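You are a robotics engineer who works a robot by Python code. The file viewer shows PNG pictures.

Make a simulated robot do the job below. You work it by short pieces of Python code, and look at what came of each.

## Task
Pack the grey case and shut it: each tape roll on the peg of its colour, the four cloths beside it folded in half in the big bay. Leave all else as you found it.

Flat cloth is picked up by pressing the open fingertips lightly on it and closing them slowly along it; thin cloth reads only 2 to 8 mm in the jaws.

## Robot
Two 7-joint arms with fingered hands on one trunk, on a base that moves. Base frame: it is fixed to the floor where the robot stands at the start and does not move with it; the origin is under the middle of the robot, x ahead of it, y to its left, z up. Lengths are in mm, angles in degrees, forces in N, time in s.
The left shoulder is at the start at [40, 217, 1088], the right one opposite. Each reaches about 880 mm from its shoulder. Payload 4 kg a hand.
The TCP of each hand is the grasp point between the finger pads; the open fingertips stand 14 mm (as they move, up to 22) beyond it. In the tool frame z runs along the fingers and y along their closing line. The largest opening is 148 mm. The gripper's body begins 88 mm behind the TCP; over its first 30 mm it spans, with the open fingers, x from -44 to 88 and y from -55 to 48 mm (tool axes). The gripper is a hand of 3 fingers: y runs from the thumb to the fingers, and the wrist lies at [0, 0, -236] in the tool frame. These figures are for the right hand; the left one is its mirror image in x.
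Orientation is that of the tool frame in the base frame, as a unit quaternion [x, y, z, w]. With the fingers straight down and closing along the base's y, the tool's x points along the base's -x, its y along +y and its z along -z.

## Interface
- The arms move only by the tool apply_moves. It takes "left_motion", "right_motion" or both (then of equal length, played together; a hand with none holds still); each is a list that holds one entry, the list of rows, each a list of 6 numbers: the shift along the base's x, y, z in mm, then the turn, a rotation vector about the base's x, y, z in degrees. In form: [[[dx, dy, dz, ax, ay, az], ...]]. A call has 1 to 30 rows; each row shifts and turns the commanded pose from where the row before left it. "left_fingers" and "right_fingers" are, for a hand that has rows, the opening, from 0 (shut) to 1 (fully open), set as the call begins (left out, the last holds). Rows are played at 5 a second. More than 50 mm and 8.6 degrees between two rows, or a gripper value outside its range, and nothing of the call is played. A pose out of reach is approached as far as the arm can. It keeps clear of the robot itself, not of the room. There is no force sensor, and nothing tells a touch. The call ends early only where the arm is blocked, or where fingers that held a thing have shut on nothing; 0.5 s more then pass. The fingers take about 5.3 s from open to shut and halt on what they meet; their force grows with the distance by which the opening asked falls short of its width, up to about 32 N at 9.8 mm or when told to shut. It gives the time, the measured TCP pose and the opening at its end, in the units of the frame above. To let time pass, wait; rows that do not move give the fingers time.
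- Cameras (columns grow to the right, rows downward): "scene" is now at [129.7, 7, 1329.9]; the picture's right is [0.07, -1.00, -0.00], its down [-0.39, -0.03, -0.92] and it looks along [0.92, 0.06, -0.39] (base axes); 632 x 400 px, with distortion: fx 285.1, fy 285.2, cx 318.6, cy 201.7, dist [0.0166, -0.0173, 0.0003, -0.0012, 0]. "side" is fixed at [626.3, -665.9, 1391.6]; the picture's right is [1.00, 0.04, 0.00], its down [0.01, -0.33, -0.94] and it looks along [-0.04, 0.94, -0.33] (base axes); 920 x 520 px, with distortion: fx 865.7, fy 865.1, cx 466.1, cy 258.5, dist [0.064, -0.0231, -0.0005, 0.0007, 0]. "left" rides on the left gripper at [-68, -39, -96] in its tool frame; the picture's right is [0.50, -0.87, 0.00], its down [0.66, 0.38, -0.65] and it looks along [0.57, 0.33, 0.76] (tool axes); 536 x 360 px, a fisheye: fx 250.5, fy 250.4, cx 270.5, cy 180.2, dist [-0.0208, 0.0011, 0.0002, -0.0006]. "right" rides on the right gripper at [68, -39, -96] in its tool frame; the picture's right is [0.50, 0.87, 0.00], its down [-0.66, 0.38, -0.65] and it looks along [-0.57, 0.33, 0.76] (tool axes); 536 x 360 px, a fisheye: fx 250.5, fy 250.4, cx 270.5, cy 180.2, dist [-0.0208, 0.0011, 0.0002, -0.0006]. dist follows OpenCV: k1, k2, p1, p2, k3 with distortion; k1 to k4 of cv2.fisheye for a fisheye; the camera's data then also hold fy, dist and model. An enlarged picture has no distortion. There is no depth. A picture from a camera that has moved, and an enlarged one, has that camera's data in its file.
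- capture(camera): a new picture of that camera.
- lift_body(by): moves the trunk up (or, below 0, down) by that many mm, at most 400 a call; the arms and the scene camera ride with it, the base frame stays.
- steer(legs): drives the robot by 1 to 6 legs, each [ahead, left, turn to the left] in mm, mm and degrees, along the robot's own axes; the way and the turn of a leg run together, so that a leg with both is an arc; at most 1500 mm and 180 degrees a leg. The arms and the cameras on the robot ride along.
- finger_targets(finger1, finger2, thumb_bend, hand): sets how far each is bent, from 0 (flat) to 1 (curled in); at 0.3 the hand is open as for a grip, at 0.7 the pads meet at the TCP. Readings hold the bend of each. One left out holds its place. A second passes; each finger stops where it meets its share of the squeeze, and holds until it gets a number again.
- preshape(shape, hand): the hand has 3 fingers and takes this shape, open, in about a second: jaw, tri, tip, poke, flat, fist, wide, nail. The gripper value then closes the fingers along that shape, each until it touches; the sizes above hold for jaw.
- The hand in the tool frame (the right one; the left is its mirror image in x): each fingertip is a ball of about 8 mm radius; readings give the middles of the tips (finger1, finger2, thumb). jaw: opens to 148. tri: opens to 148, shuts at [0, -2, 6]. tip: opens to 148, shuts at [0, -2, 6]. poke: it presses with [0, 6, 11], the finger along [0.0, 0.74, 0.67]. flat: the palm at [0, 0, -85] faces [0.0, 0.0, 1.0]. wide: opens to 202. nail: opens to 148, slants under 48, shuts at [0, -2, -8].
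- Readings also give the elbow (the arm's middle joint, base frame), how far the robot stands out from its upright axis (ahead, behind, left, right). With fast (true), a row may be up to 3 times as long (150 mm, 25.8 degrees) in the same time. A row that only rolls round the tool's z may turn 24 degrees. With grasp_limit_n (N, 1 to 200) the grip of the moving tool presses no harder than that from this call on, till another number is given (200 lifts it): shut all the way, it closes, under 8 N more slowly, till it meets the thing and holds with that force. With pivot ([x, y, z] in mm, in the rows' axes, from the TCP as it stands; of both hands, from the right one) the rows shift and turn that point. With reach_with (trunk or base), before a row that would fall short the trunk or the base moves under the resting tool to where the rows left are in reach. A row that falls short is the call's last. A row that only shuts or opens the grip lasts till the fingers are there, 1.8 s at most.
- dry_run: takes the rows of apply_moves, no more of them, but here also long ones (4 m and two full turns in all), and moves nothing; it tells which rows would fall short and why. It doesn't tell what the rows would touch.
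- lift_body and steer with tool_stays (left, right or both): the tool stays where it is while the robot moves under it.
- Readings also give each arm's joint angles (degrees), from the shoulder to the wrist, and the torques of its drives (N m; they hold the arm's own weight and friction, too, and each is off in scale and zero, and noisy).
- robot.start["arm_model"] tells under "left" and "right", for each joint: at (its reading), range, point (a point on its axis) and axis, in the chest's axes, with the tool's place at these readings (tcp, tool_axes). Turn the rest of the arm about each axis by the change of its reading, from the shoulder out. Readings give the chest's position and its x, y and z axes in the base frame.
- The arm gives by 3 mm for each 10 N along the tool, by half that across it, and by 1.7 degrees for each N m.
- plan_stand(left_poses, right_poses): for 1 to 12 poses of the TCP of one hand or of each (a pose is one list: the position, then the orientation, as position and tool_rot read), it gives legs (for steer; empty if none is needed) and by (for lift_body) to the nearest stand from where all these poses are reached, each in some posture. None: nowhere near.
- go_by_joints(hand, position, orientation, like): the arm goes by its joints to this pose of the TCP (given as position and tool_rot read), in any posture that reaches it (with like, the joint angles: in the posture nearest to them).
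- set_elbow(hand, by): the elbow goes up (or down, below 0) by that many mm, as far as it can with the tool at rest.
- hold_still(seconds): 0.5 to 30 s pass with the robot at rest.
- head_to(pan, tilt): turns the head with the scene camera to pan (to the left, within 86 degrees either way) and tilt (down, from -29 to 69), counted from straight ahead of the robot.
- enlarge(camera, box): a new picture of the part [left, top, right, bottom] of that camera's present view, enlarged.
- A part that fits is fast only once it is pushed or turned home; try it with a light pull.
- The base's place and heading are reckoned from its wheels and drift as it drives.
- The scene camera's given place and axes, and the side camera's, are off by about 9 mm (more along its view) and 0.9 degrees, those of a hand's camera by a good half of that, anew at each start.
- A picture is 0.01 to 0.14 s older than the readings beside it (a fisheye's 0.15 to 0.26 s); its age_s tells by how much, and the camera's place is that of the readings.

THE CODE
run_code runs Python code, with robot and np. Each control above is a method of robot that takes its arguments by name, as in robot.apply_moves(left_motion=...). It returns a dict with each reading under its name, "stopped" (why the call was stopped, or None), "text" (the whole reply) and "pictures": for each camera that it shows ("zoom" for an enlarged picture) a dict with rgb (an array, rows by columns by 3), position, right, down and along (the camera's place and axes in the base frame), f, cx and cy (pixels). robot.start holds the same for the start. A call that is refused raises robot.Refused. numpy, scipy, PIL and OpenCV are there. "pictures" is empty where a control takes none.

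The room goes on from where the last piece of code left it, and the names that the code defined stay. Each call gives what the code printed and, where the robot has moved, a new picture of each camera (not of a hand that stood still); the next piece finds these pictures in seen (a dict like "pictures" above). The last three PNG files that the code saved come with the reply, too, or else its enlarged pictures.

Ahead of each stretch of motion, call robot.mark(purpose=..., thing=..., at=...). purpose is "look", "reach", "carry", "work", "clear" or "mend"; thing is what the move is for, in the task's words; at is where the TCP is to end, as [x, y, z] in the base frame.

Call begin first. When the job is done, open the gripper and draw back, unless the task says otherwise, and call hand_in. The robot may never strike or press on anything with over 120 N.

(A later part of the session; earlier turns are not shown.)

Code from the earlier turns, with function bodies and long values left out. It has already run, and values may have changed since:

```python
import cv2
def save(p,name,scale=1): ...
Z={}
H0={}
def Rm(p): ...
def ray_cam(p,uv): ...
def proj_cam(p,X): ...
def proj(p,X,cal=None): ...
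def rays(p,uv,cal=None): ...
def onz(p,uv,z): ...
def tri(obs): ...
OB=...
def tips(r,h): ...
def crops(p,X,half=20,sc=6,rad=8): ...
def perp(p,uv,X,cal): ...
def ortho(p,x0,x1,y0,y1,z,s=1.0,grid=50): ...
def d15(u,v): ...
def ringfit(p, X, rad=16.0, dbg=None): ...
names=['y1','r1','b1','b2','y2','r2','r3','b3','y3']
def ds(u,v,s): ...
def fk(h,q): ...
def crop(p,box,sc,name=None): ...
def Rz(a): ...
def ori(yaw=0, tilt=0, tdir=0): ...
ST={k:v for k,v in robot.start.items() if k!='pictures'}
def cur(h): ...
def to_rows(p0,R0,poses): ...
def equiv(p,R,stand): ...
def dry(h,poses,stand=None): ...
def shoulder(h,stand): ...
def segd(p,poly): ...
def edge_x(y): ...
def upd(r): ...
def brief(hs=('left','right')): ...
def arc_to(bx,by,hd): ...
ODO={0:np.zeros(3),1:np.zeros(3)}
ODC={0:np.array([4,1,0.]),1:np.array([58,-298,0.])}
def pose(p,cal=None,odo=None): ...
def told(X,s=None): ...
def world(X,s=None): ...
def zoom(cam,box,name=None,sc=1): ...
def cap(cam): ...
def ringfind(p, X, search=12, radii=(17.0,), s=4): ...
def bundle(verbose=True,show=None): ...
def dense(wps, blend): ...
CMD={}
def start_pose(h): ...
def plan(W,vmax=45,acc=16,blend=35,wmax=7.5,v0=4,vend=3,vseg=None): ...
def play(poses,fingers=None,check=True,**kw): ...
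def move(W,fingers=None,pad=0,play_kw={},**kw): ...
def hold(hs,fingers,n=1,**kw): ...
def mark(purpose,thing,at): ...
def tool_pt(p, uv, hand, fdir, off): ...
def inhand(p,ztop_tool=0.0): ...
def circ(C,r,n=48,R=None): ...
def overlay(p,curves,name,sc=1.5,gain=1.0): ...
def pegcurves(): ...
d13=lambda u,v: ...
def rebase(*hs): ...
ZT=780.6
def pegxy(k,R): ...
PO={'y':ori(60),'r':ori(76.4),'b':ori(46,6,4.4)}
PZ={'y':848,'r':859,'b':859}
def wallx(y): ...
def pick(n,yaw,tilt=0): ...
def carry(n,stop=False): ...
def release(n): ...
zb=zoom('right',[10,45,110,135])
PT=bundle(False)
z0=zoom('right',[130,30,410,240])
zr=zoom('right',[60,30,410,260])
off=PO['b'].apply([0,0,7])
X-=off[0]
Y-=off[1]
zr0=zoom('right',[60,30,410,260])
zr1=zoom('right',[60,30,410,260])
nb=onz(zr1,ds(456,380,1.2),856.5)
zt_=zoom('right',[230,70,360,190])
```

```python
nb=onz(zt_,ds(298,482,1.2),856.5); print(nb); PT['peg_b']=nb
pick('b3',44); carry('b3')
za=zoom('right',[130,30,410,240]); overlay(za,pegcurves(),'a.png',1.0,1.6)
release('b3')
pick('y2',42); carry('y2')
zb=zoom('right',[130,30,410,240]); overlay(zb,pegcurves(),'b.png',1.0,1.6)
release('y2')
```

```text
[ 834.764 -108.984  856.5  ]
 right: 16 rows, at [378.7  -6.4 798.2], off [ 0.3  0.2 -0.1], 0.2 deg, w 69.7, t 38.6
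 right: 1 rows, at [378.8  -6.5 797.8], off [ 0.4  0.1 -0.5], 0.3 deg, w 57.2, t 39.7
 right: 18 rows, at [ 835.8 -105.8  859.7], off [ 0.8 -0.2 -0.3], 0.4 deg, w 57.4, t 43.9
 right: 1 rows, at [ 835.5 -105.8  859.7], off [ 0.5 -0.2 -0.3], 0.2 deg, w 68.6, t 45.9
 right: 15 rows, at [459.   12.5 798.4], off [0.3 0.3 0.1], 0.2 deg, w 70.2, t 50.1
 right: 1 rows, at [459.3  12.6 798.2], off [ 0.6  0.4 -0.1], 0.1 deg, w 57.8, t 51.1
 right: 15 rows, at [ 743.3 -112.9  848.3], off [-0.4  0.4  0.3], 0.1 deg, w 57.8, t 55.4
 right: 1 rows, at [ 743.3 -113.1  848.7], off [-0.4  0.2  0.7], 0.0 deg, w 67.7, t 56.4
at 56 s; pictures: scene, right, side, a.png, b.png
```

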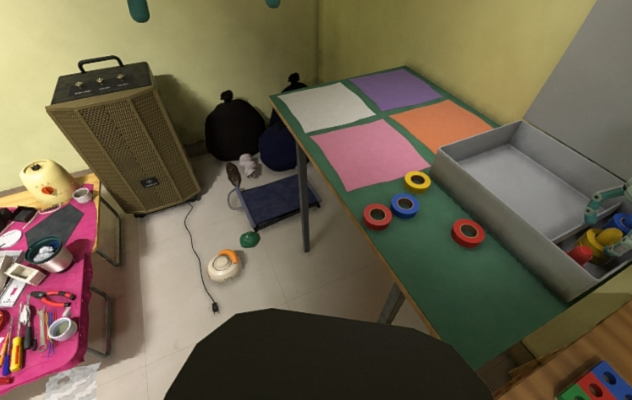

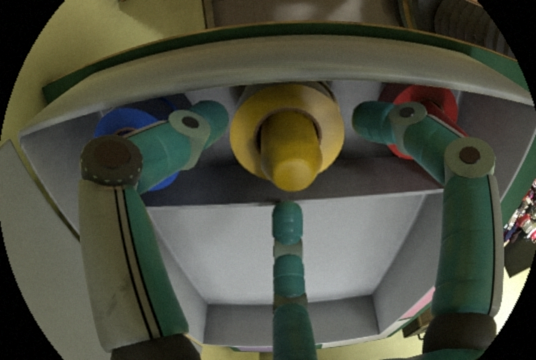

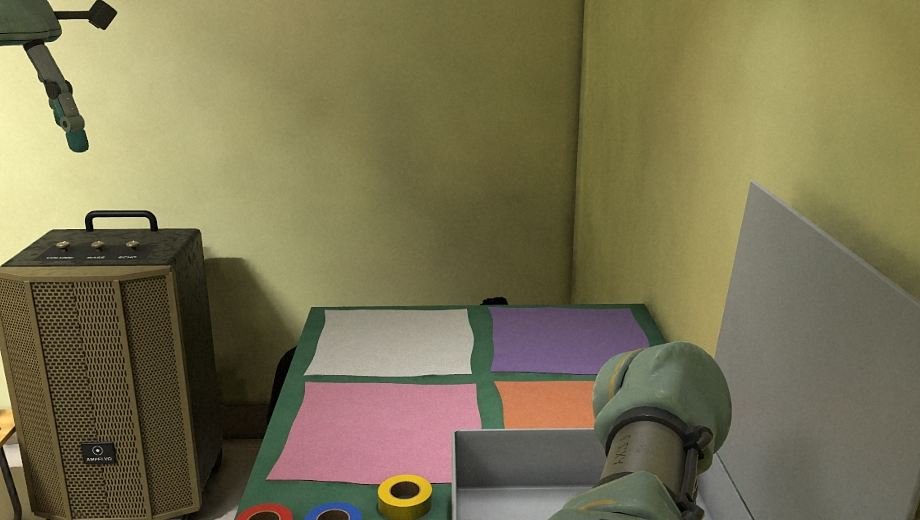

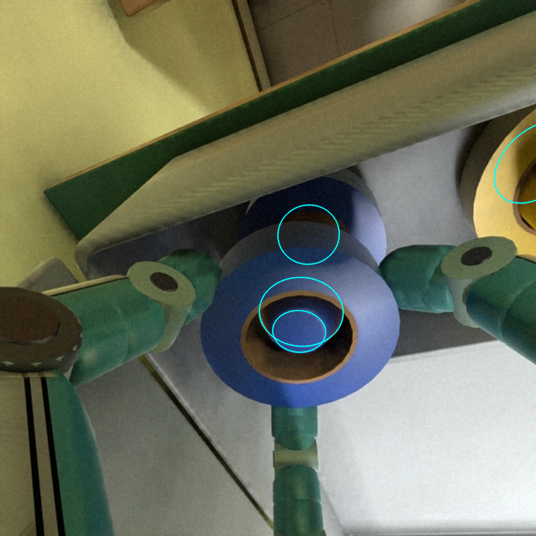

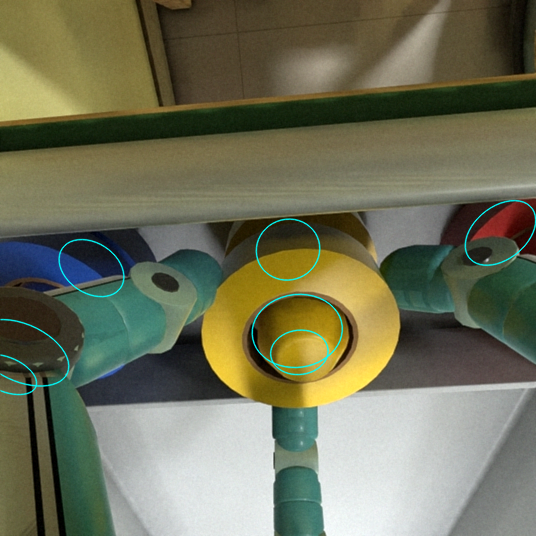

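```python
pick('r1',35); carry('r1')
za=zoom('right',[130,30,410,240]); overlay(za,pegcurves(),'a.png',1.0,1.6)
release('r1')
pick('r3',46); carry('r3')
release('r3')
zb=zoom('right',[0,30,410,240],'b.png',1.4)
```

```text
right: 13 rows, at [532.7  17.9 798.5], off [-0.7  0.6  0.2], 0.3 deg, w 69.7, t 59.6
 right: 1 rows, at [532.9  17.8 798.5], off [-0.5  0.5  0.2], 0.3 deg, w 57.8, t 60.4
 right: 13 rows, at [ 649.6 -120.   859.2], off [ 0.1 -0.3  0.2], 0.3 deg, w 58.1, t 63.5
 right: 1 rows, at [ 649.5 -120.   859.4], off [-0.  -0.3  0.4], 0.3 deg, w 68.2, t 64.6
 right: 14 rows, at [375.7 126.4 798.7], off [-0.2  0.   0.4], 0.3 deg, w 70.0, t 68.5
 right: 1 rows, at [376.1 126.4 798.4], off [0.2 0.  0.1], 0.3 deg, w 56.3, t 69.5
 right: 15 rows, at [ 650.1 -119.4  859. ], off [0.6 0.3 0. ], 0.3 deg, w 56.3, t 73.8
 right: 1 rows, at [ 649.7 -119.3  859.2], off [0.2 0.4 0.2], 0.3 deg, w 68.8, t 75.0
at 75 s; pictures: scene, right, side, a.png, b.png
```

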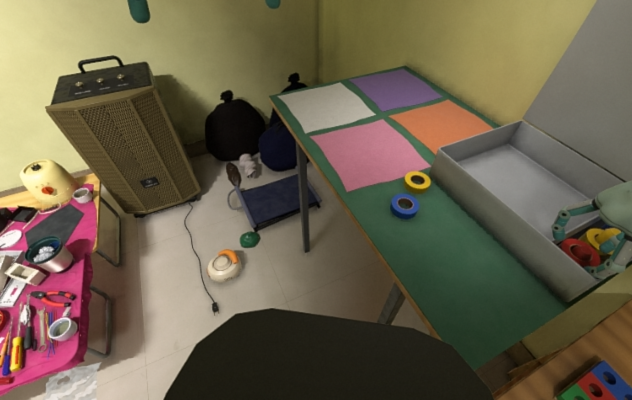

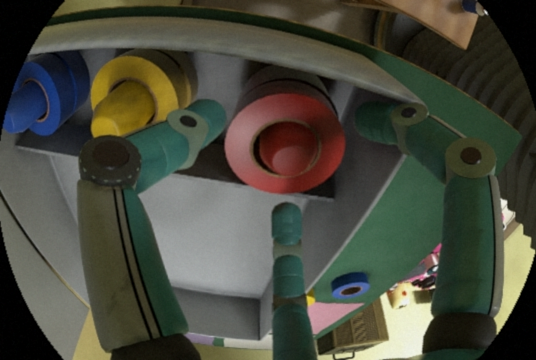

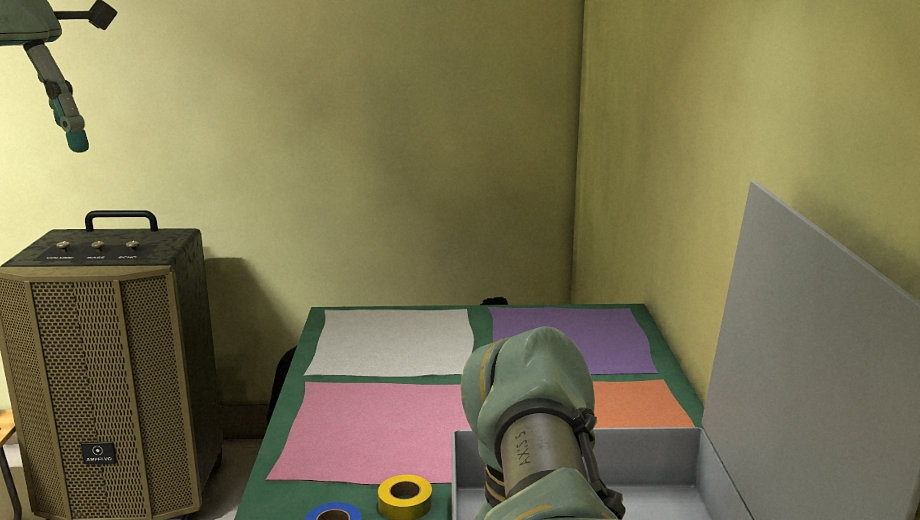

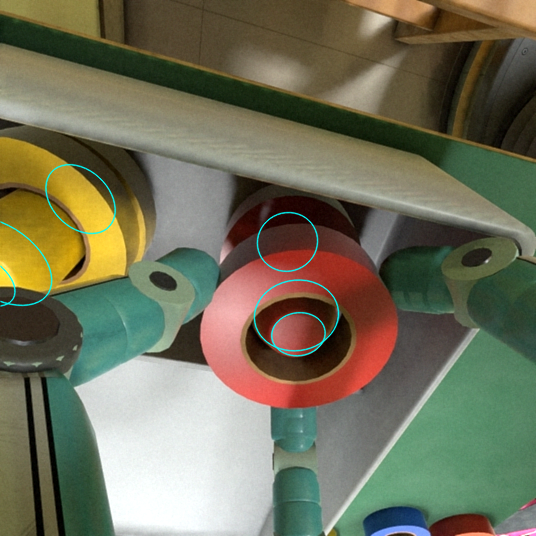

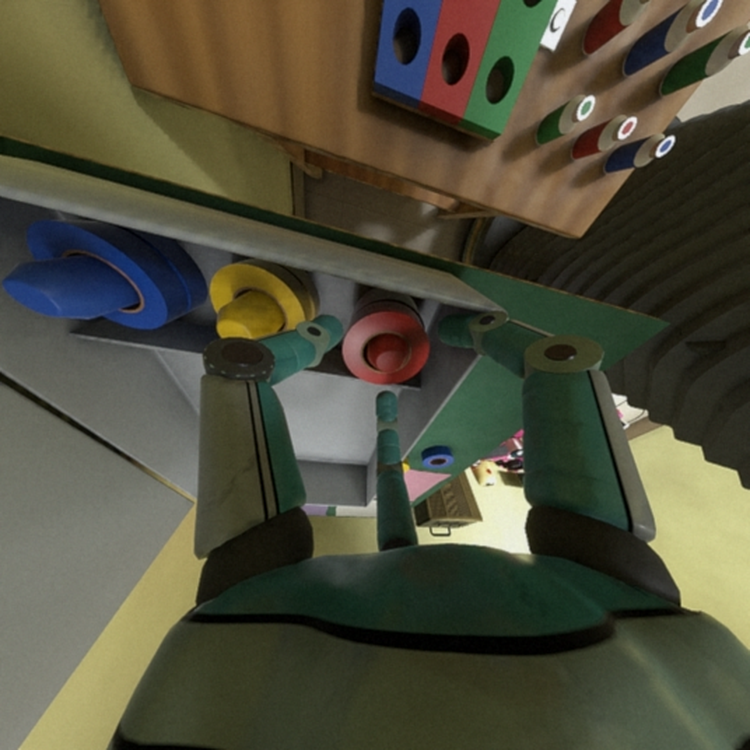

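```python
pick('b2',46); carry('b2')
release('b2')
za=zoom('right',[130,30,500,240],'a.png',1.2)
pick('y1',34); carry('y1')
release('y1')
zb=zoom('right',[60,30,480,240],'b.png',1.4); brief()
```

```text
right: 13 rows, at [449.7 131.6 798.1], off [-0.8  0.2 -0.2], 0.4 deg, w 70.2, t 78.7
 right: 1 rows, at [450.7 131.6 797.9], off [ 0.2  0.2 -0.4], 0.4 deg, w 57.8, t 79.8
 right: 17 rows, at [ 835.4 -105.9  859. ], off [ 0.4 -0.3 -1. ], 0.4 deg, w 57.2, t 83.7
 right: 1 rows, at [ 835.4 -105.2  860.2], off [0.4 0.4 0.2], 0.3 deg, w 68.9, t 86.0
 right: 16 rows, at [523.  188.3 798.2], off [-0.1  0.7 -0.1], 0.3 deg, w 70.4, t 90.4
 right: 1 rows, at [523.2 188.2 797.8], off [ 0.1  0.6 -0.5], 0.3 deg, w 58.3, t 91.2
 right: 17 rows, at [ 744.4 -112.9  848.5], off [0.7 0.4 0.5], 0.3 deg, w 58.0, t 95.8
 right: 1 rows, at [ 744.3 -112.8  848.8], off [0.6 0.5 0.8], 0.3 deg, w 67.9, t 96.9
left [ 131.5  235.4 1202.5] z [-0.001  0.002 -1.   ] yaw 60.7 w 148.0 elbow [-103.0, 112.0, 1337.0] q [138.5, 24.6, -112.9, 65.6, -102.8, 137.8, -103.9]
right [ 744.3 -112.8  848.8] z [-0.002 -0.001 -1.   ] yaw 60.3 w 67.9 elbow [635.0, -374.0, 1099.0] q [95.1, 66.0, -97.6, 79.5, -121.1, 105.8, 70.2]
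t 96.9 base [57.9, -298.0, 60.8] chest [63.9, -294.2, 1086.4]
at 97 s; pictures: scene, right, side, a.png, b.png
```

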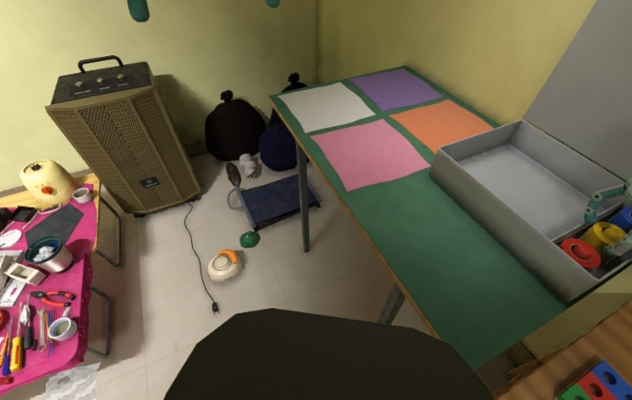

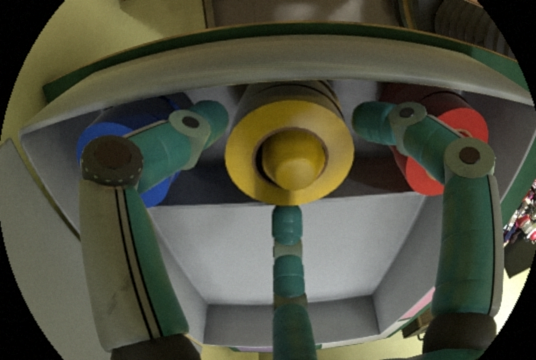

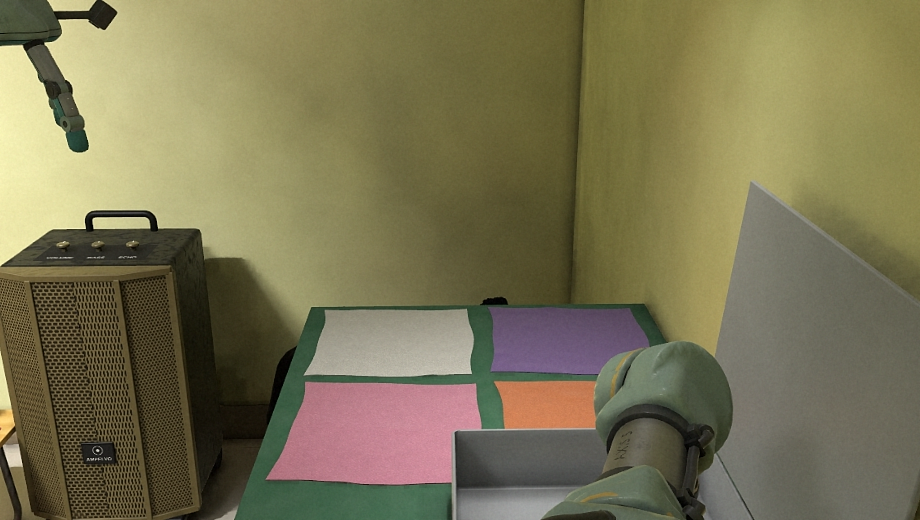

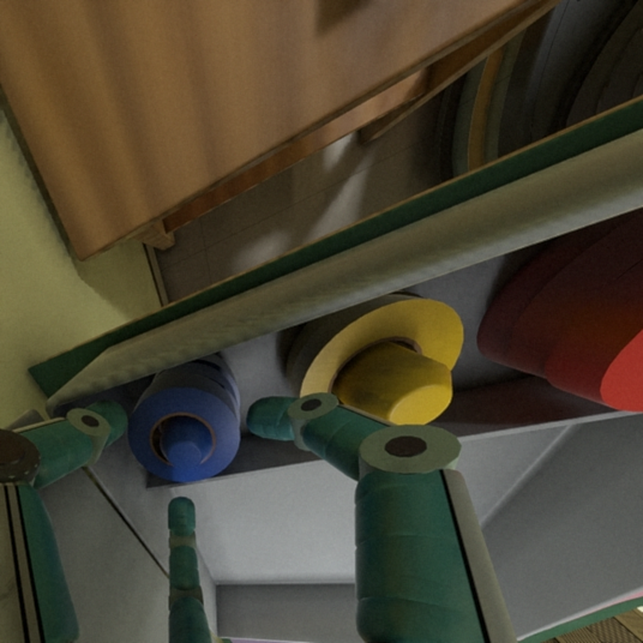

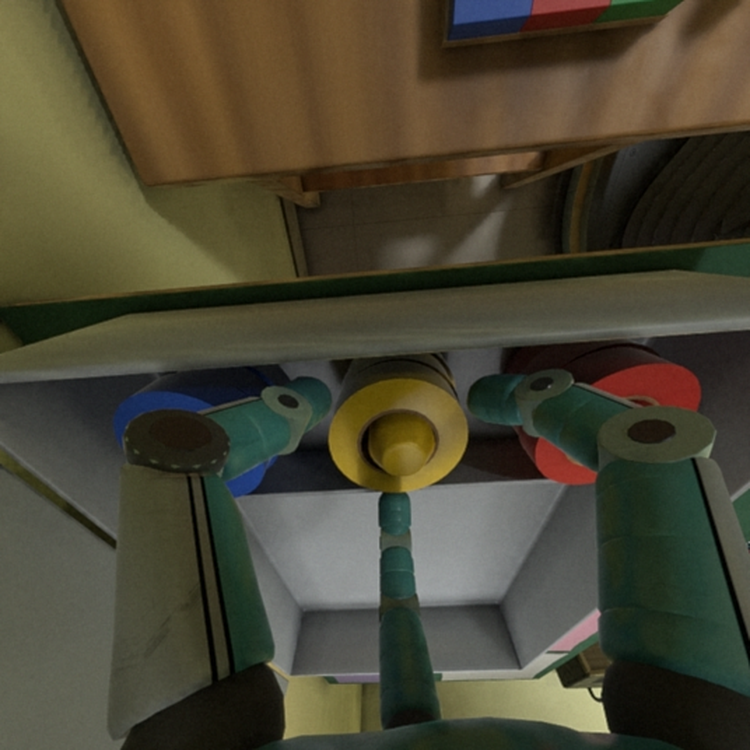

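```python
zf=zoom('scene',[180,160,420,340],'a.png',1.4)
save(ortho(zf,-300,600,-150,950,0,0.8,100),'b.png')
zcl=zoom('scene',[265,60,500,200]); zsd=zoom('side',[230,280,730,520])
# bellows silhouette seen by the side camera at the start
s0=H0['side']
for uv in [(94,390),(97,420),(104,470),(111,515)]:
    o,d=rays(s0,uv); d=d[0]; print(uv,[ (o+d*(y-o[1])/d[1]).round(0) for y in (85,119)])
def cloth_mask(im,name):
    hsv=cv2.cvtColor(im,cv2.COLOR_RGB2HSV).astype(int); H,S,V=hsv[...,0]*2,hsv[...,1]/255,hsv[...,2]
    m={'pink':(H>315)&(H<358)&(S>.22)&(S<.7)&(V>70),'orange':(H>8)&(H<32)&(S>.5)&(V>90),'purple':(H>250)&(H<305)&(S>.2),'white':(S<.25)&(V>105)}[name]
    return cv2.morphologyEx(m.astype(np.uint8),cv2.MORPH_OPEN,np.ones((3,3),np.uint8))
def cloth_fit(p,name,near,z=None,H=200):
    z=ZT+1.5 if z is None else z
    im=ortho(p,near[0]-H,near[0]+H,near[1]-H,near[1]+H,z,1,0); m=cloth_mask(im,name)
    n,lab,stt,cen=cv2.connectedComponentsWithStats(m); k=lab[H,H] if lab[H,H] else 1+np.argmax(stt[1:,4])
    v,u=np.nonzero(lab==k); Q=np.c_[near[0]+H-v,near[1]+H-u].astype(float); c=Q.mean(0); D=Q-c
    m4=np.mean((D[:,0]+1j*D[:,1])**4); ang=(np.degrees(np.angle(-m4))/4)
    E=Rz(-ang).apply(np.c_[D,0*D[:,0]])[:,:2]
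    return dict(c=c,ang=round(ang,1),area=len(Q),size=(np.sqrt(12*E.var(0))).round(0),lo=E.min(0).round(0),hi=E.max(0).round(0))
for nm,c in [('pink',(473,353)),('white',(457,630)),('orange',(755,375)),('purple',(740,645))]:
    for p in (Z['cloths'],zcl,zsd): print(nm,cloth_fit(p,nm,c,H=145))
```

```text
(94, 390) [array([233.,  85., 976.]), array([215., 119., 957.])]
(97, 420) [array([231.,  85., 943.]), array([213., 119., 922.])]
(104, 470) [array([230.,  85., 885.]), array([212., 119., 862.])]
(111, 515) [array([230.,  85., 832.]), array([212., 119., 806.])]
pink {'c': array([476.103, 346.457]), 'ang': np.float64(0.3), 'area': 61270, 'size': array([247., 247.]), 'lo': array([-131., -128.]), 'hi': array([128., 127.])}
pink {'c': array([477.118, 345.269]), 'ang': np.float64(0.2), 'area': 61067, 'size': array([247., 247.]), 'lo': array([-131., -127.]), 'hi': array([128., 126.])}
pink {'c': array([468.769, 349.51 ]), 'ang': np.float64(-2.9), 'area': 57413, 'size': array([234., 249.]), 'lo': array([-131., -131.]), 'hi': array([135., 130.])}
white {'c': array([458.034, 619.475]), 'ang': np.float64(2.8), 'area': 61813, 'size': array([248., 248.]), 'lo': array([-128., -128.]), 'hi': array([129., 128.])}
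white {'c': array([458.751, 619.137]), 'ang': np.float64(2.7), 'area': 62107, 'size': array([249., 249.]), 'lo': array([-132., -129.]), 'hi': array([130., 128.])}
white {'c': array([456.866, 620.261]), 'ang': np.float64(2.8), 'area': 61996, 'size': array([248., 249.]), 'lo': array([-132., -129.]), 'hi': array([129., 127.])}
orange {'c': array([757.552, 371.699]), 'ang': np.float64(4.0), 'area': 58552, 'size': array([249., 236.]), 'lo': array([-129., -127.]), 'hi': array([130., 120.])}
orange {'c': array([756.53, 389.69]), 'ang': np.float64(4.8), 'area': 48200, 'size': array([249., 195.]), 'lo': array([-127., -116.]), 'hi': array([129., 102.])}
orange {'c': array([696.793, 422.298]), 'ang': np.float64(2.1), 'area': 16772, 'size': array([130., 130.]), 'lo': array([-72., -68.]), 'hi': array([74., 64.])}
purple {'c': array([738.996, 638.645]), 'ang': np.float64(0.9), 'area': 60079, 'size': array([244., 245.]), 'lo': array([-126., -126.]), 'hi': array([127., 126.])}
purple {'c': array([739.653, 634.857]), 'ang': np.float64(0.4), 'area': 58556, 'size': array([241., 241.]), 'lo': array([-126., -124.]), 'hi': array([126., 126.])}
purple {'c': array([730.352, 643.673]), 'ang': np.float64(-0.8), 'area': 53950, 'size': array([232., 235.]), 'lo': array([-122., -133.]), 'hi': array([138., 120.])}
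at 97 s; pictures: a.png, b.png
```

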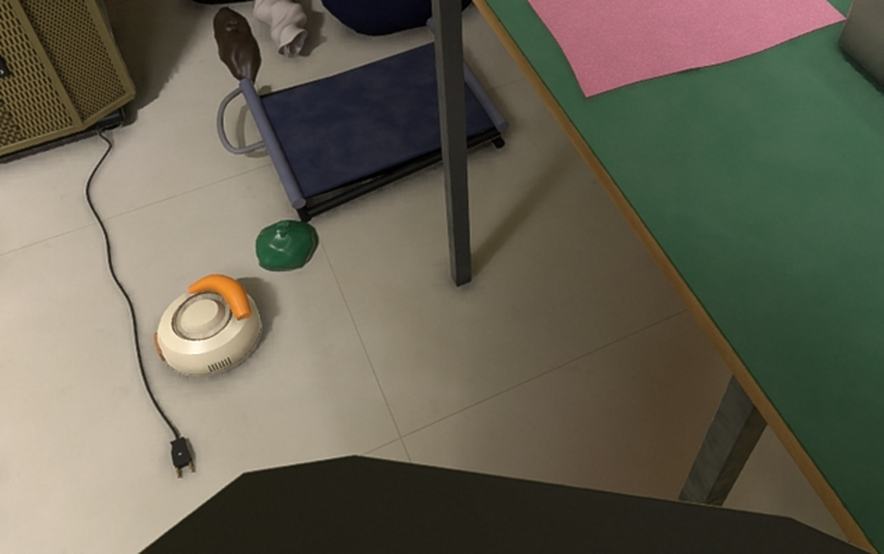

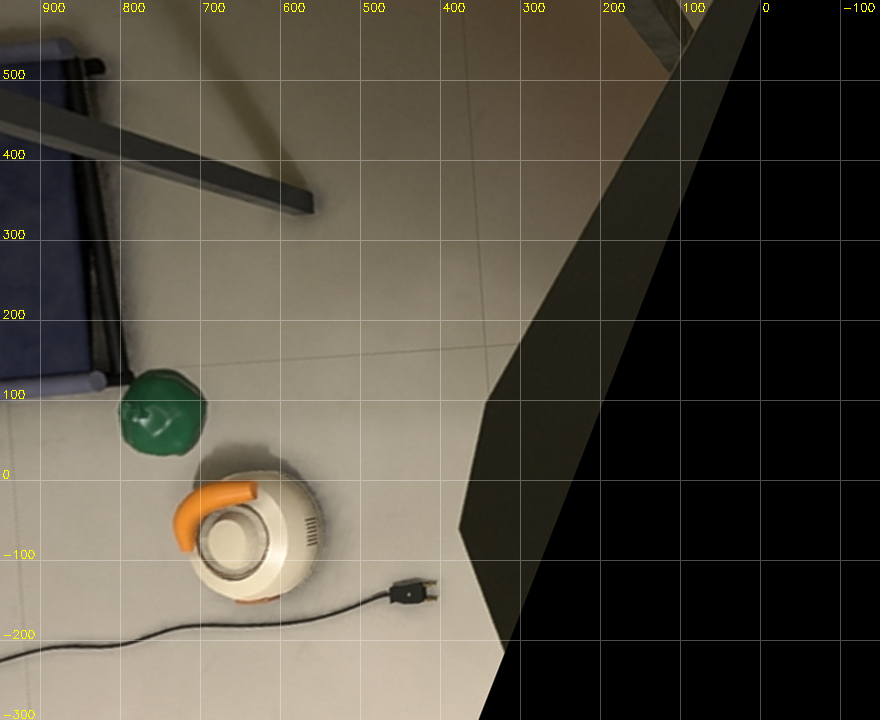

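```python
CA=4.16; CO=np.array([576.2,204.2,0])
def cw(u,v,z): return CO+Rz(CA).apply([u,v,z])
def uv_(X): return Rz(-CA).apply(np.array(X,float)-CO)
for k in ['case_nr','case_fr','case_fl','div_f','lid_r','lid_bl','lid_tl','peg_r','peg_y','peg_b']: print(k,uv_(PT[k]).round(1))
HS=85
def pair(c,ang,z,tilt=0,hs=HS):
    e=Rz(ang).apply([0,1,0]); c=np.array([c[0],c[1],z],float)
    return {'left':(c+hs*e,ori(ang,tilt,ang)),'right':(c-hs*e,ori(60+ang,tilt,ang))}
def dry2(seq,stand=None):
    a={}
    for h in seq[0]:
        L=[s[h] for s in seq]
        if stand is not None: L=[equiv(p,R,stand) for p,R in L]
        a[h+'_motion']=[to_rows(*cur(h),L)]
    return '\n'.join(l[:330] for l in robot.dry_run(**a)['text'].split('\n') if 'fingertips' not in l)
for stand in [(86,115,4.2,0),(86,140,4.2,0),(86,90,4.2,0)]:
    print(stand)
    seq=[pair((476,346),0.3,1000),pair((476,346),0.3,793),pair((476,346),0.3,985),pair(cw(225,-144,0),CA,985,30),pair(cw(240,-144,0),CA,885,32),pair(cw(140,-144,0),CA,805,30),pair(cw(100,-144,0),CA,900,30),pair((476,346),0.3,900)]
    print(dry2(seq,stand))
    seq=[{'left':(p,ori(y))} for p,y in [((476,431,900),0),((440,560,900),0),((440,560,793),0),((460,290,793),0),((690,366,900),0),((690,366,793),0),((420,346,793),0),((680,590,900),0),((680,590,793),0),((420,300,793),0)]]
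    print(dry2(seq,stand))
```

```text
case_nr [   0.6 -377.8  863.8]
case_fr [ 285.3 -378.6  861.9]
case_fl [282.2  -1.1 865.7]
div_f [ 284.5 -286.9  826.7]
lid_r [ 286.2 -380.7  868.8]
lid_bl [286.3   4.6 868.6]
lid_tl [ 310.1    1.2 1155.3]
peg_r [  48.  -332.4  857.6]
peg_y [ 142.5 -332.5  856.8]
peg_b [ 235.2 -331.1  856.5]
(86, 115, 4.2, 0)
every row is in reach
every row is in reach
(86, 140, 4.2, 0)
every row is in reach
every row is in reach
(86, 90, 4.2, 0)
every row is in reach
every row is in reach
at 97 s; pictures: scene, side
```

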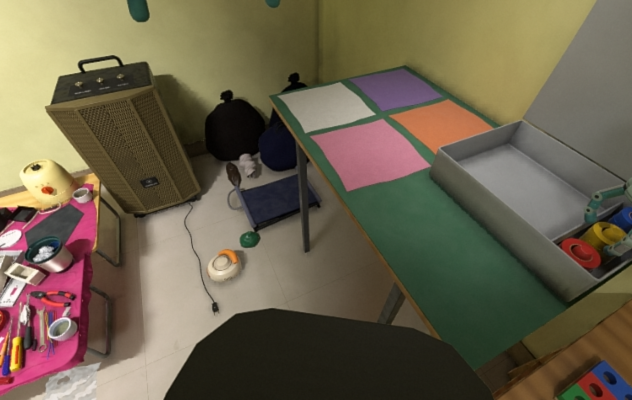

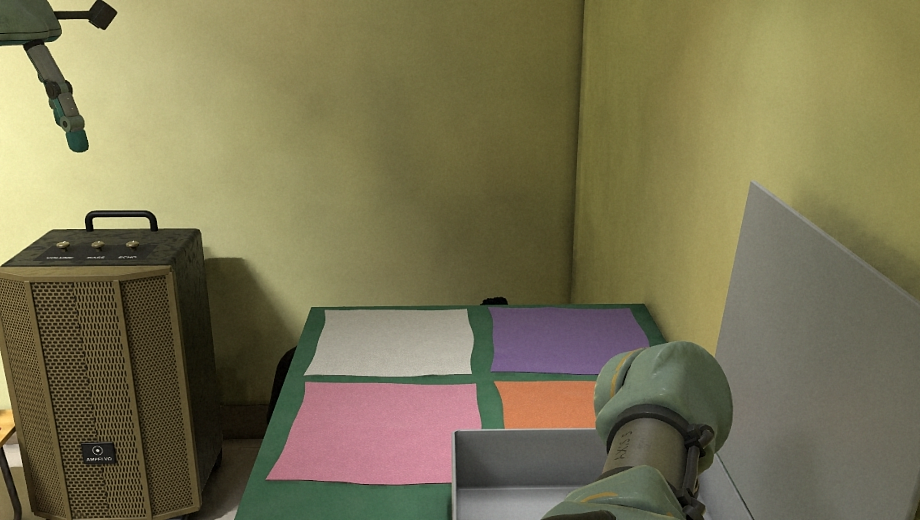

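```python
SB=(84,125,4.2,0)
tb=told([SB[0],SB[1],0]); SBt=(tb[0],tb[1],4.2-ODO[1][2],0)
hov=pair(told([476.5,346,0]),0.3,990)
E={h:equiv(*hov[h],SBt) for h in hov}; print({h:E[h][0].round(0) for h in E})
CMD.pop('left',None)
pr_,Rr_=start_pose('right'); pl_,Rl_=start_pose('left')
W={'right':[([pr_[0],pr_[1],905],Rr_),([480,10,960],ori(85)),E['right']],
   'left':[(pl_*0.93+0.07*E['left'][0],Rl_),(pl_*0.5+0.5*E['left'][0],Rl_),E['left']]}
mark('reach','pink cloth',hov['right'][0])
move(W,{'left':56,'right':56},blend=[16,120])
leg=arc_to(*SBt[:3]); print(leg)
r=upd(robot.steer(legs=[leg])); CMD.clear(); brief()
STAND=2; ODO[2]=ODO[1].copy(); ODC[2]=np.array([ST['robot x, y, heading'][0],ST['robot x, y, heading'][1],0.])
```

```text
{'left': array([ 18., 198., 990.]), 'right': array([161., 105., 990.])}
 right: 18 rows, at [161.2 105.7 989.5], off [ 0.5  0.7 -0.5], 0.3 deg, w 56.0, t 101.9
 left: 18 rows, at [ 16.3 196.7 990.8], off [-1.9 -0.9  0.8], 0.2 deg, w 56.2, t 101.9
[263.1993695243718, 361.38585328827094, -56.69692750456446]
left [468.9 435.  989.9] z [-0.002 -0.004 -1.   ] yaw 0.9 w 56.2 elbow [281.0, 641.0, 1204.0] q [121.9, 55.7, -104.2, 117.0, -106.6, 114.2, -71.6]
right [473.4 263.9 989.4] z [ 0.002 -0.003 -1.   ] yaw 60.7 w 56.0 elbow [480.0, -18.0, 1197.0] q [106.9, -2.5, -84.0, 90.5, -112.5, 116.5, 89.3]
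t 104.6 base [79.4, 122.6, 4.5] chest [87.9, 127.9, 1087.3]
at 105 s; pictures: scene, right, left, side
```

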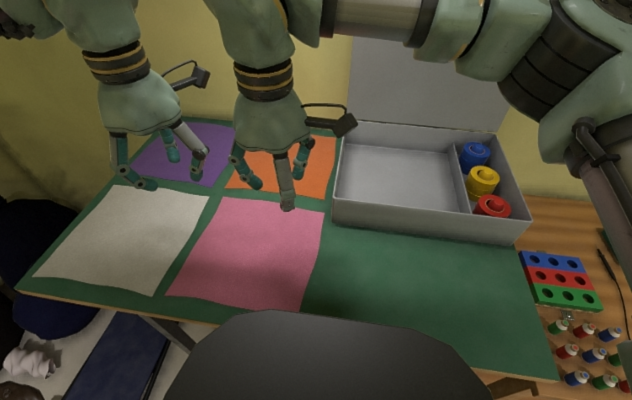

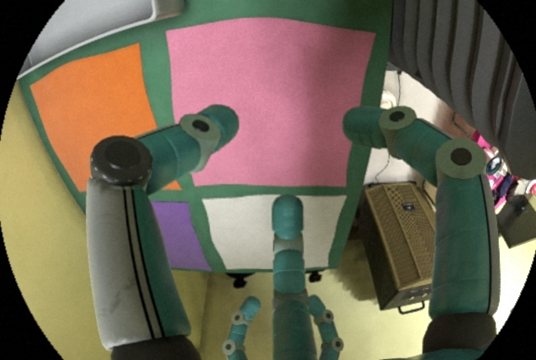

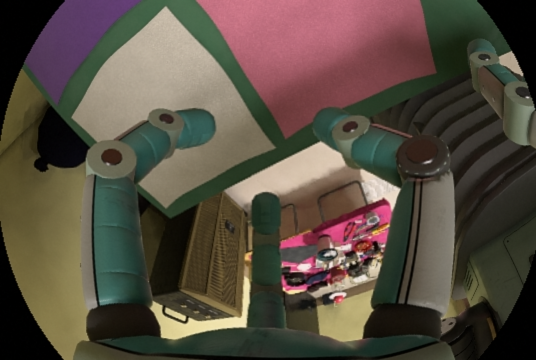

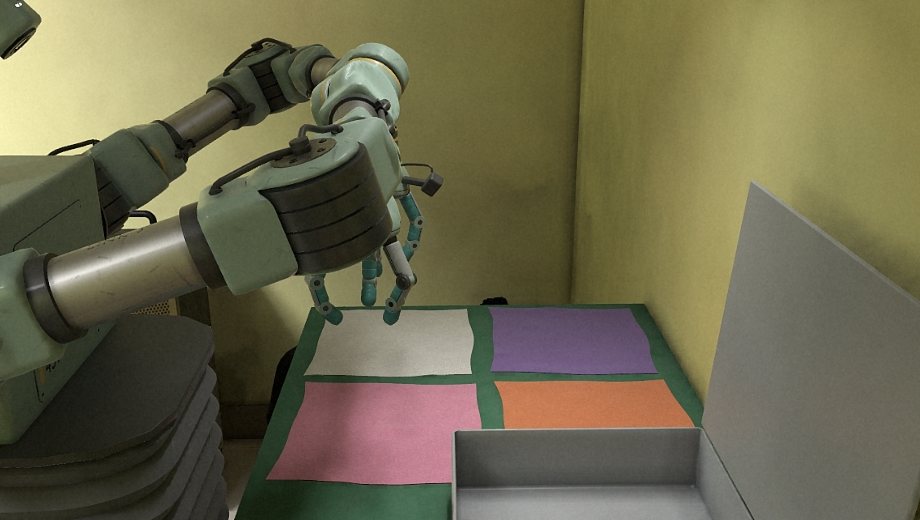

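```python
s2a=zoom('scene',[20,170,340,330]); s2b=zoom('scene',[320,105,545,260]); r2_=zoom('right',[150,5,400,215]); l2_=zoom('left',[130,0,450,170]); l2=cap('left'); r2=cap('right')
def marks(p,keys,name,sc=1.5):
    im=cv2.resize(p['rgb'],None,fx=sc,fy=sc,interpolation=cv2.INTER_CUBIC)
    for k in keys:
        u,v=(proj(p,PT[k])[0]+.5)*sc-.5
        if 0<u<im.shape[1] and 0<v<im.shape[0]: cv2.circle(im,(int(round(u)),int(round(v))),2,(0,255,255),-1); print(name,k,round(u),round(v))
    save(im,name)
ks=[k for k in PT if k not in names]
marks(s2a,ks,'a.png'); marks(s2b,ks,'b.png'); marks(r2_,ks,'c.png')
```

```text
a.png pink_nr 799 510
a.png pink_nl 411 431
a.png pink_fl 584 139
a.png pink_fr 882 187
a.png white_nr 375 436
a.png white_fr 545 140
a.png white_fl 262 106
a.png or_nl 591 115
a.png pu_nr 553 113
a.png pu_nl 285 75
a.png case_nl 911 141
b.png pink_fr 33 413
b.png case_nl 71 354
b.png peg_b 623 153
b.png peg_y 659 248
b.png peg_r 700 366
b.png case_nr 826 438
b.png case_fr 684 107
b.png div_f 525 139
b.png lid_r 692 98
b.png floor_fr 639 196
b.png lid_bl 114 49
b.png case_fl 121 56
c.png pink_nr 688 245
c.png pink_nl 575 667
c.png pink_fl 221 671
c.png pink_fr 112 257
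c.png white_nr 579 686
c.png white_fr 239 701
c.png or_nl 187 678
c.png pu_nr 202 708
c.png case_nl 63 200
at 105 s; pictures: a.png, b.png, c.png
```

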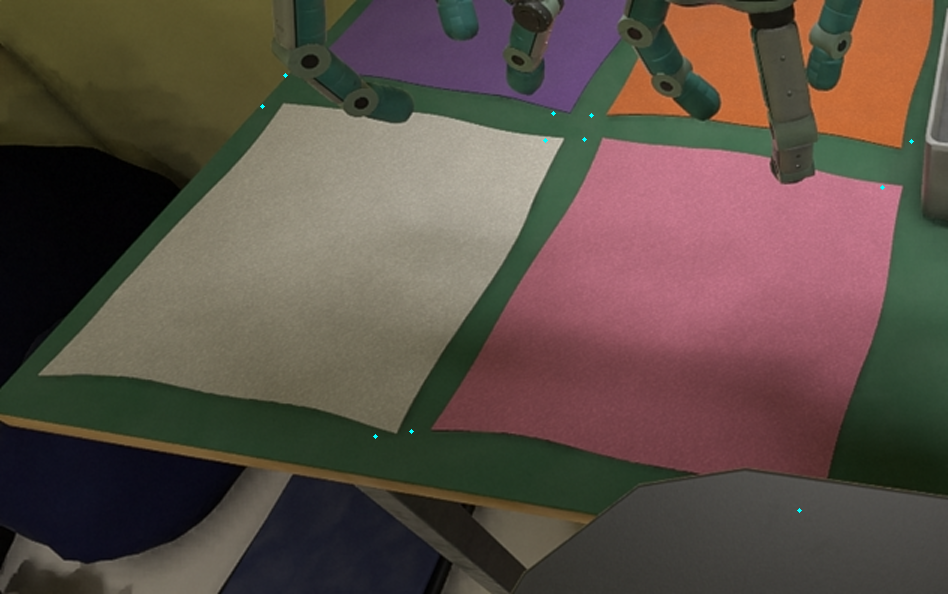

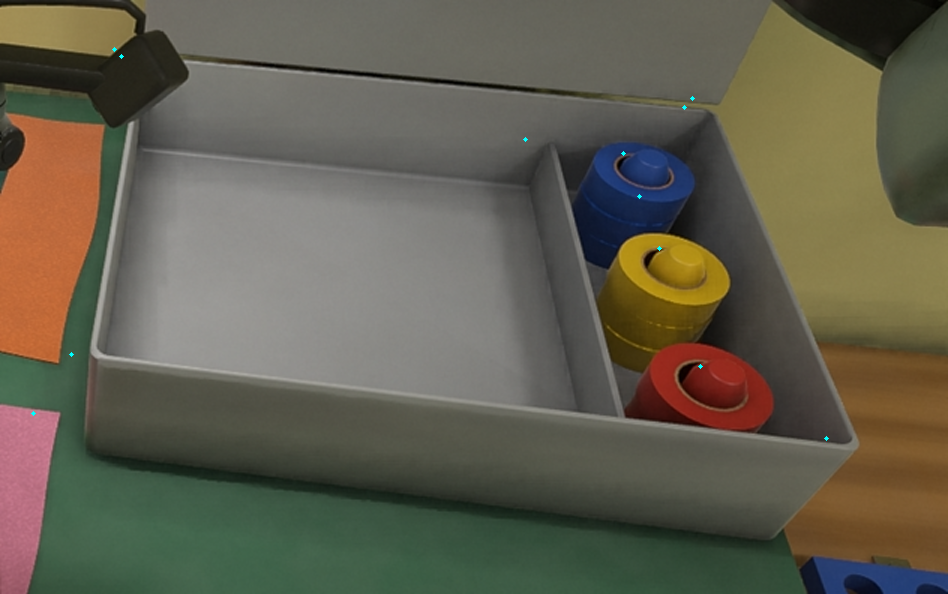

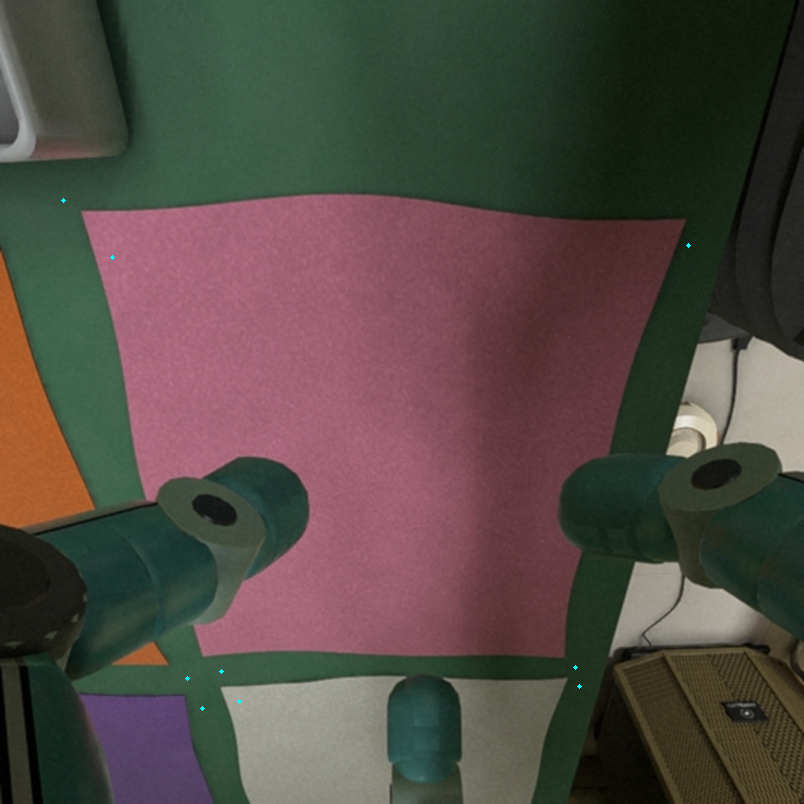

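```python
def subpix(p,uv,w=4):
    g=p['rgb'].astype(np.float32); g=g[...,0]*1.0+g[...,2]*0.5-g[...,1]*0.3
    c=cv2.cornerSubPix(g,np.array([[uv]],np.float32),(w,w),(-1,-1),(3,30,0.01))[0,0]
    return tuple(c) if np.hypot(*(c-uv))<2 else uv
for k,uv in dict(pink_nl=(432,429),pink_fl=(602,138),pink_fr=(902,186),white_nr=(398,433),white_fr=(563,139),white_fl=(283,104),or_nl=(608,114),pu_nr=(571,112)).items(): OB[k].append((s2a,subpix(s2a,d15(*uv))))
for k,uv in dict(case_nl=(94,358),case_nr=(855,446),case_fr=(711,111),lid_r=(719,104),div_f=(552,145),peg_y=(685,256),peg_r=(728,373),peg_b=(651,159)).items(): OB[k].append((s2b,d15(*uv)))
for k,uv in dict(pink_nr=(685,219),pink_fr=(82,211),pink_nl=(564,658),pink_fl=(202,656),white_nr=(567,678),white_fr=(221,687),or_nl=(168,666),pu_nr=(185,696)).items(): OB[k].append((r2_,subpix(r2_,d15(*uv))))
for k,uv in dict(pink_nl=(286,139),pink_nr=(437,73),white_nr=(276,148),white_fr=(166,7),white_fl=(71,118),pu_nl=(56,101)).items(): OB[k].append((l2,subpix(l2,uv,3)))
pb=PT['peg_b']; PT=bundle(show=[k for k in OB if k not in names])
```

```text
scene [ 1.61 -0.49 -0.65  0.08  0.38  0.07] [0.87 0.78 0.7  0.07 0.08 0.05]
side [-1.31  1.75  6.83 -0.39  0.25 -0.07] [1.78 1.19 1.98 0.07 0.11 0.09]
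left [ 3.17  6.02  3.86  0.14 -0.04  0.63] [0.87 0.86 0.95 0.18 0.16 0.16]
right [-8.36  4.04 10.37 -0.01 -0.18  0.7 ] [0.59 0.56 0.69 0.06 0.07 0.06]
zt 779.4 0.93 cost 100.8 odo {0: array([0., 0., 0.]), 1: array([ 1.412, -6.657,  0.146]), 2: array([-1.69 , -1.184,  1.024])}
pink_nr [351.8 223.3 781.2] [1.1, 0.6, 2.2, 4.2, 1.6, 0.8, 1.6]
pink_nl [346.2 472.3 779.8] [0.8, 0.3, 6.5, 2.9, 0.4, 1.3]
pink_fl [597.7 476.1 780.1] [0.8, 0.1, 0.8, 3.3, 1.4, 1.2]
pink_fr [601.8 226.6 782. ] [1.0, 5.6, 4.3, 0.7, 1.4]
white_nr [339.2 491.6 780. ] [0.7, 0.4, 2.3, 3.4, 0.6, 1.6]
white_fr [590.6 506.7 780. ] [0.5, 0.4, 0.9, 1.9, 1.1, 1.2]
white_fl [573.6 756.8 779.7] [1.1, 0.1, 3.0, 2.2]
or_nl [623.3 483.5 780.8] [1.8, 0.5, 2.3, 1.2, 2.3, 1.0]
or_fl [875.2 503.3 780.4] [1.3, 0.3, 5.0]
pu_nr [618.8 515.4 780.5] [1.1, 0.3, 0.5, 2.2, 0.9]
pu_fr [870.4 522.6 780.4] [1.5, 0.4, 2.8, 7.1]
pu_fl [863.3 772.7 779.7] [0.6, 0.4, 5.8]
pu_nl [612.  762.4 780.5] [2.0, 1.0, 2.0, 7.0]
tab_fl [893.5 795.6 778.8] [1.0, 0.6, 6.2, 3.3]
case_nl [578.2 204.  863.7] [0.3, 0.8, 1.1, 0.4, 2.0]
peg_b [ 838.  -111.1  855.1] [1.0, 0.4, 0.4, 0.7, 0.2, 0.8, 0.6]
peg_y [ 743.8 -117.4  856.4] [0.1, 0.6, 0.7, 0.7, 1.0, 0.2, 0.6, 1.0]
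peg_r [ 649.6 -124.   857. ] [0.7, 0.4, 0.6, 0.5, 0.2, 0.6, 0.1]
case_nr [ 605.8 -172.7  863. ] [0.3, 0.2, 0.6, 0.9, 0.7, 0.3]
case_fr [ 888.7 -153.   862.5] [1.2, 0.7, 2.8, 1.0, 1.5]
div_f [880.9 -62.2 827.3] [0.3, 0.4, 3.5, 0.2, 1.6, 1.2]
lid_r [ 889.5 -155.1  869.2] [0.4, 1.0, 3.8, 0.2, 0.8]
floor_fr [ 878.9 -150.9  794. ] [0.1, 0.1]
lid_tl [ 886.5  227.  1156.3] [0.1, 1.0]
lid_bl [863.7 228.8 868.9] [0.1, 1.9, 0.5]
case_fl [860.  222.8 866. ] [1.3, 1.3, 0.7]
at 105 s; pictures: none, as the robot has not moved
```

```python
for k in ['pink_nr','pink_nl','pink_fl','pink_fr','white_nr','white_fr','white_fl','case_nl','case_nr','case_fr','div_f']:
    z={'case_nl':864,'case_nr':864,'case_fr':864,'div_f':827}.get(k,781.5)
    print(k,told(PT[k]).round(1),[(p['cam'],told(onz(p,uv,z))[:2].round(1)) for p,uv in OB[k] if p.get('stand')==2])
def ortho_t(p,c,H,z,s=1.0,grid=50):
    # top view in the told frame of this stand
    q=dict(p); 
    if p['cam']!='side': q['stand']=0; return ortho(q,c[0]-H,c[0]+H,c[1]-H,c[1]+H,z,s,grid)
    return ortho(p,c[0]-H,c[0]+H,c[1]-H,c[1]+H,z,s,grid)
sc2=cap('scene')
save(np.hstack([ortho_t(p,(475,350),170,781.5,1.3) for p in (r2,l2,s2a)]),'a.png')
```

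```text
pink_nr [355.2 219.6 781.2] [('right', array([354.6, 219.8])), ('left', array([357.1, 219.7]))]
pink_nl [354.2 468.6 779.8] [('scene', array([351. , 465.4])), ('right', array([354.8, 467.6])), ('left', array([356.5, 468.6]))]
pink_fl [605.6 468.  780.1] [('scene', array([602.7, 466.7])), ('right', array([606.3, 466.4]))]
pink_fr [605.3 218.4 782. ] [('scene', array([605.3, 217.8])), ('right', array([606.8, 217.7]))]
white_nr [347.5 488.1 780. ] [('scene', array([343.8, 484.7])), ('right', array([348.3, 487.3])), ('left', array([350.3, 487.5]))]
white_fr [599.1 498.7 780. ] [('scene', array([595.6, 497.1])), ('right', array([599.6, 496.7])), ('left', array([600. , 497.9]))]
white_fl [586.6 749.1 779.7] [('scene', array([581.5, 745.4])), ('left', array([588.1, 745.5]))]
case_nl [581.3 196.2 863.7] [('scene', array([578.3, 196. ]))]
case_nr [ 602.2 -180.9  863. ] [('scene', array([ 601.6, -180. ]))]
case_fr [ 885.3 -166.2  862.5] [('scene', array([ 884.5, -164.4]))]
div_f [879.2 -75.3 827.3] [('scene', array([877.6, -75.4]))]
at 105 s; pictures: a.png
```

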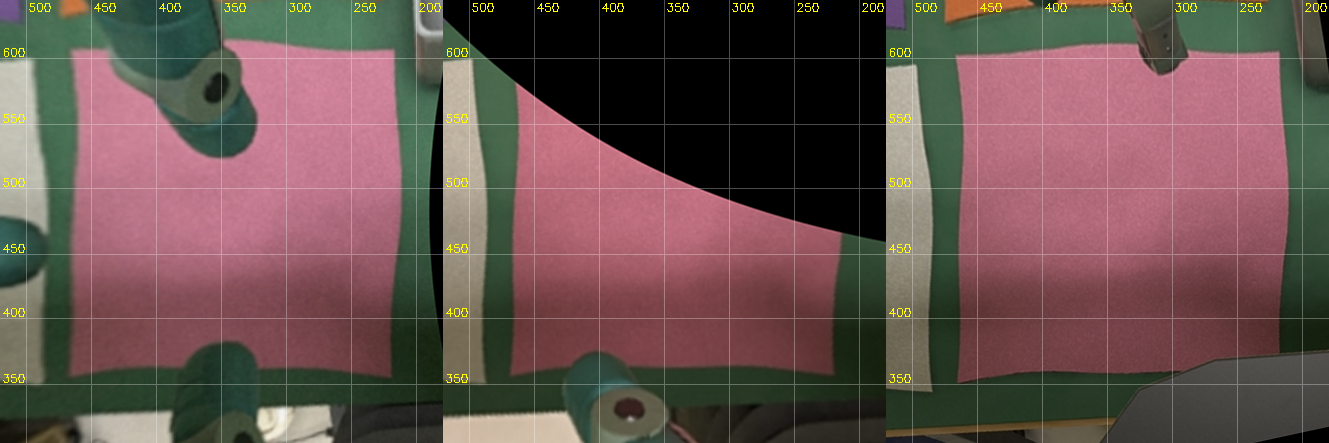

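```python
def seqW(seq): return {h:[s[h] for s in seq] for h in seq[0]}
cP=(483,341); aP=-0.2
mark('reach','pink cloth',pair(cP,aP,793,hs=84)['right'][0])
move(seqW([pair(cP,aP,880,hs=84),pair(cP,aP,803,hs=84)]),vseg=[45,35],vend=6)
e0={h:np.array(ST[h+'_position'])-CMD[h][0] for h in CMD}
rebase('left','right')
move(seqW([pair(cP,aP,793,hs=84)]),vmax=4,v0=4)
brief(); print(ST['left_fingertips'],ST['right_fingertips'])
zr=zoom('right',[150,30,430,250],'a.png',1.2); zs=zoom('side',[230,330,520,500],'b.png')
```

```text
left: 7 rows, at [482.2 424.6 803.4], off [-1.1 -0.4  0.4], 0.2 deg, w 56.2, t 107.3
 right: 7 rows, at [482.1 256.  803.9], off [-0.6 -1.   0.9], 0.3 deg, w 56.0, t 107.3
 left: 3 rows, at [482.8 424.5 796. ], off [-0.5 -0.5  3. ], 0.3 deg, w 56.5, t 108.1
 right: 3 rows, at [482.1 257.3 795.6], off [-0.6  0.3  2.6], 0.3 deg, w 56.2, t 108.1
left [482.8 424.5 796. ] z [ 0.004  0.002 -1.   ] yaw -0.2 w 56.5 elbow [316.0, 640.0, 1102.0] q [95.6, 54.7, -108.3, 118.7, -121.2, 91.1, -57.5]
right [482.1 257.3 795.6] z [-0.001  0.002 -1.   ] yaw 60.1 w 56.2 elbow [496.0, -22.0, 1063.0] q [86.5, -1.7, -96.0, 93.4, -125.5, 101.4, 98.5]
t 108.1 base [79.2, 122.2, 4.5] chest [84.8, 124.0, 1087.5]
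[[-31.5, 17.7, 5.9], [31.1, 17.7, 6.7], [0.1, -36.3, 6.2]] [[30.7, 18.4, 6.3], [-31.5, 18.2, 6.0], [0.4, -35.7, 5.5]]
at 108 s; pictures: scene, right, left, side, a.png, b.png
```

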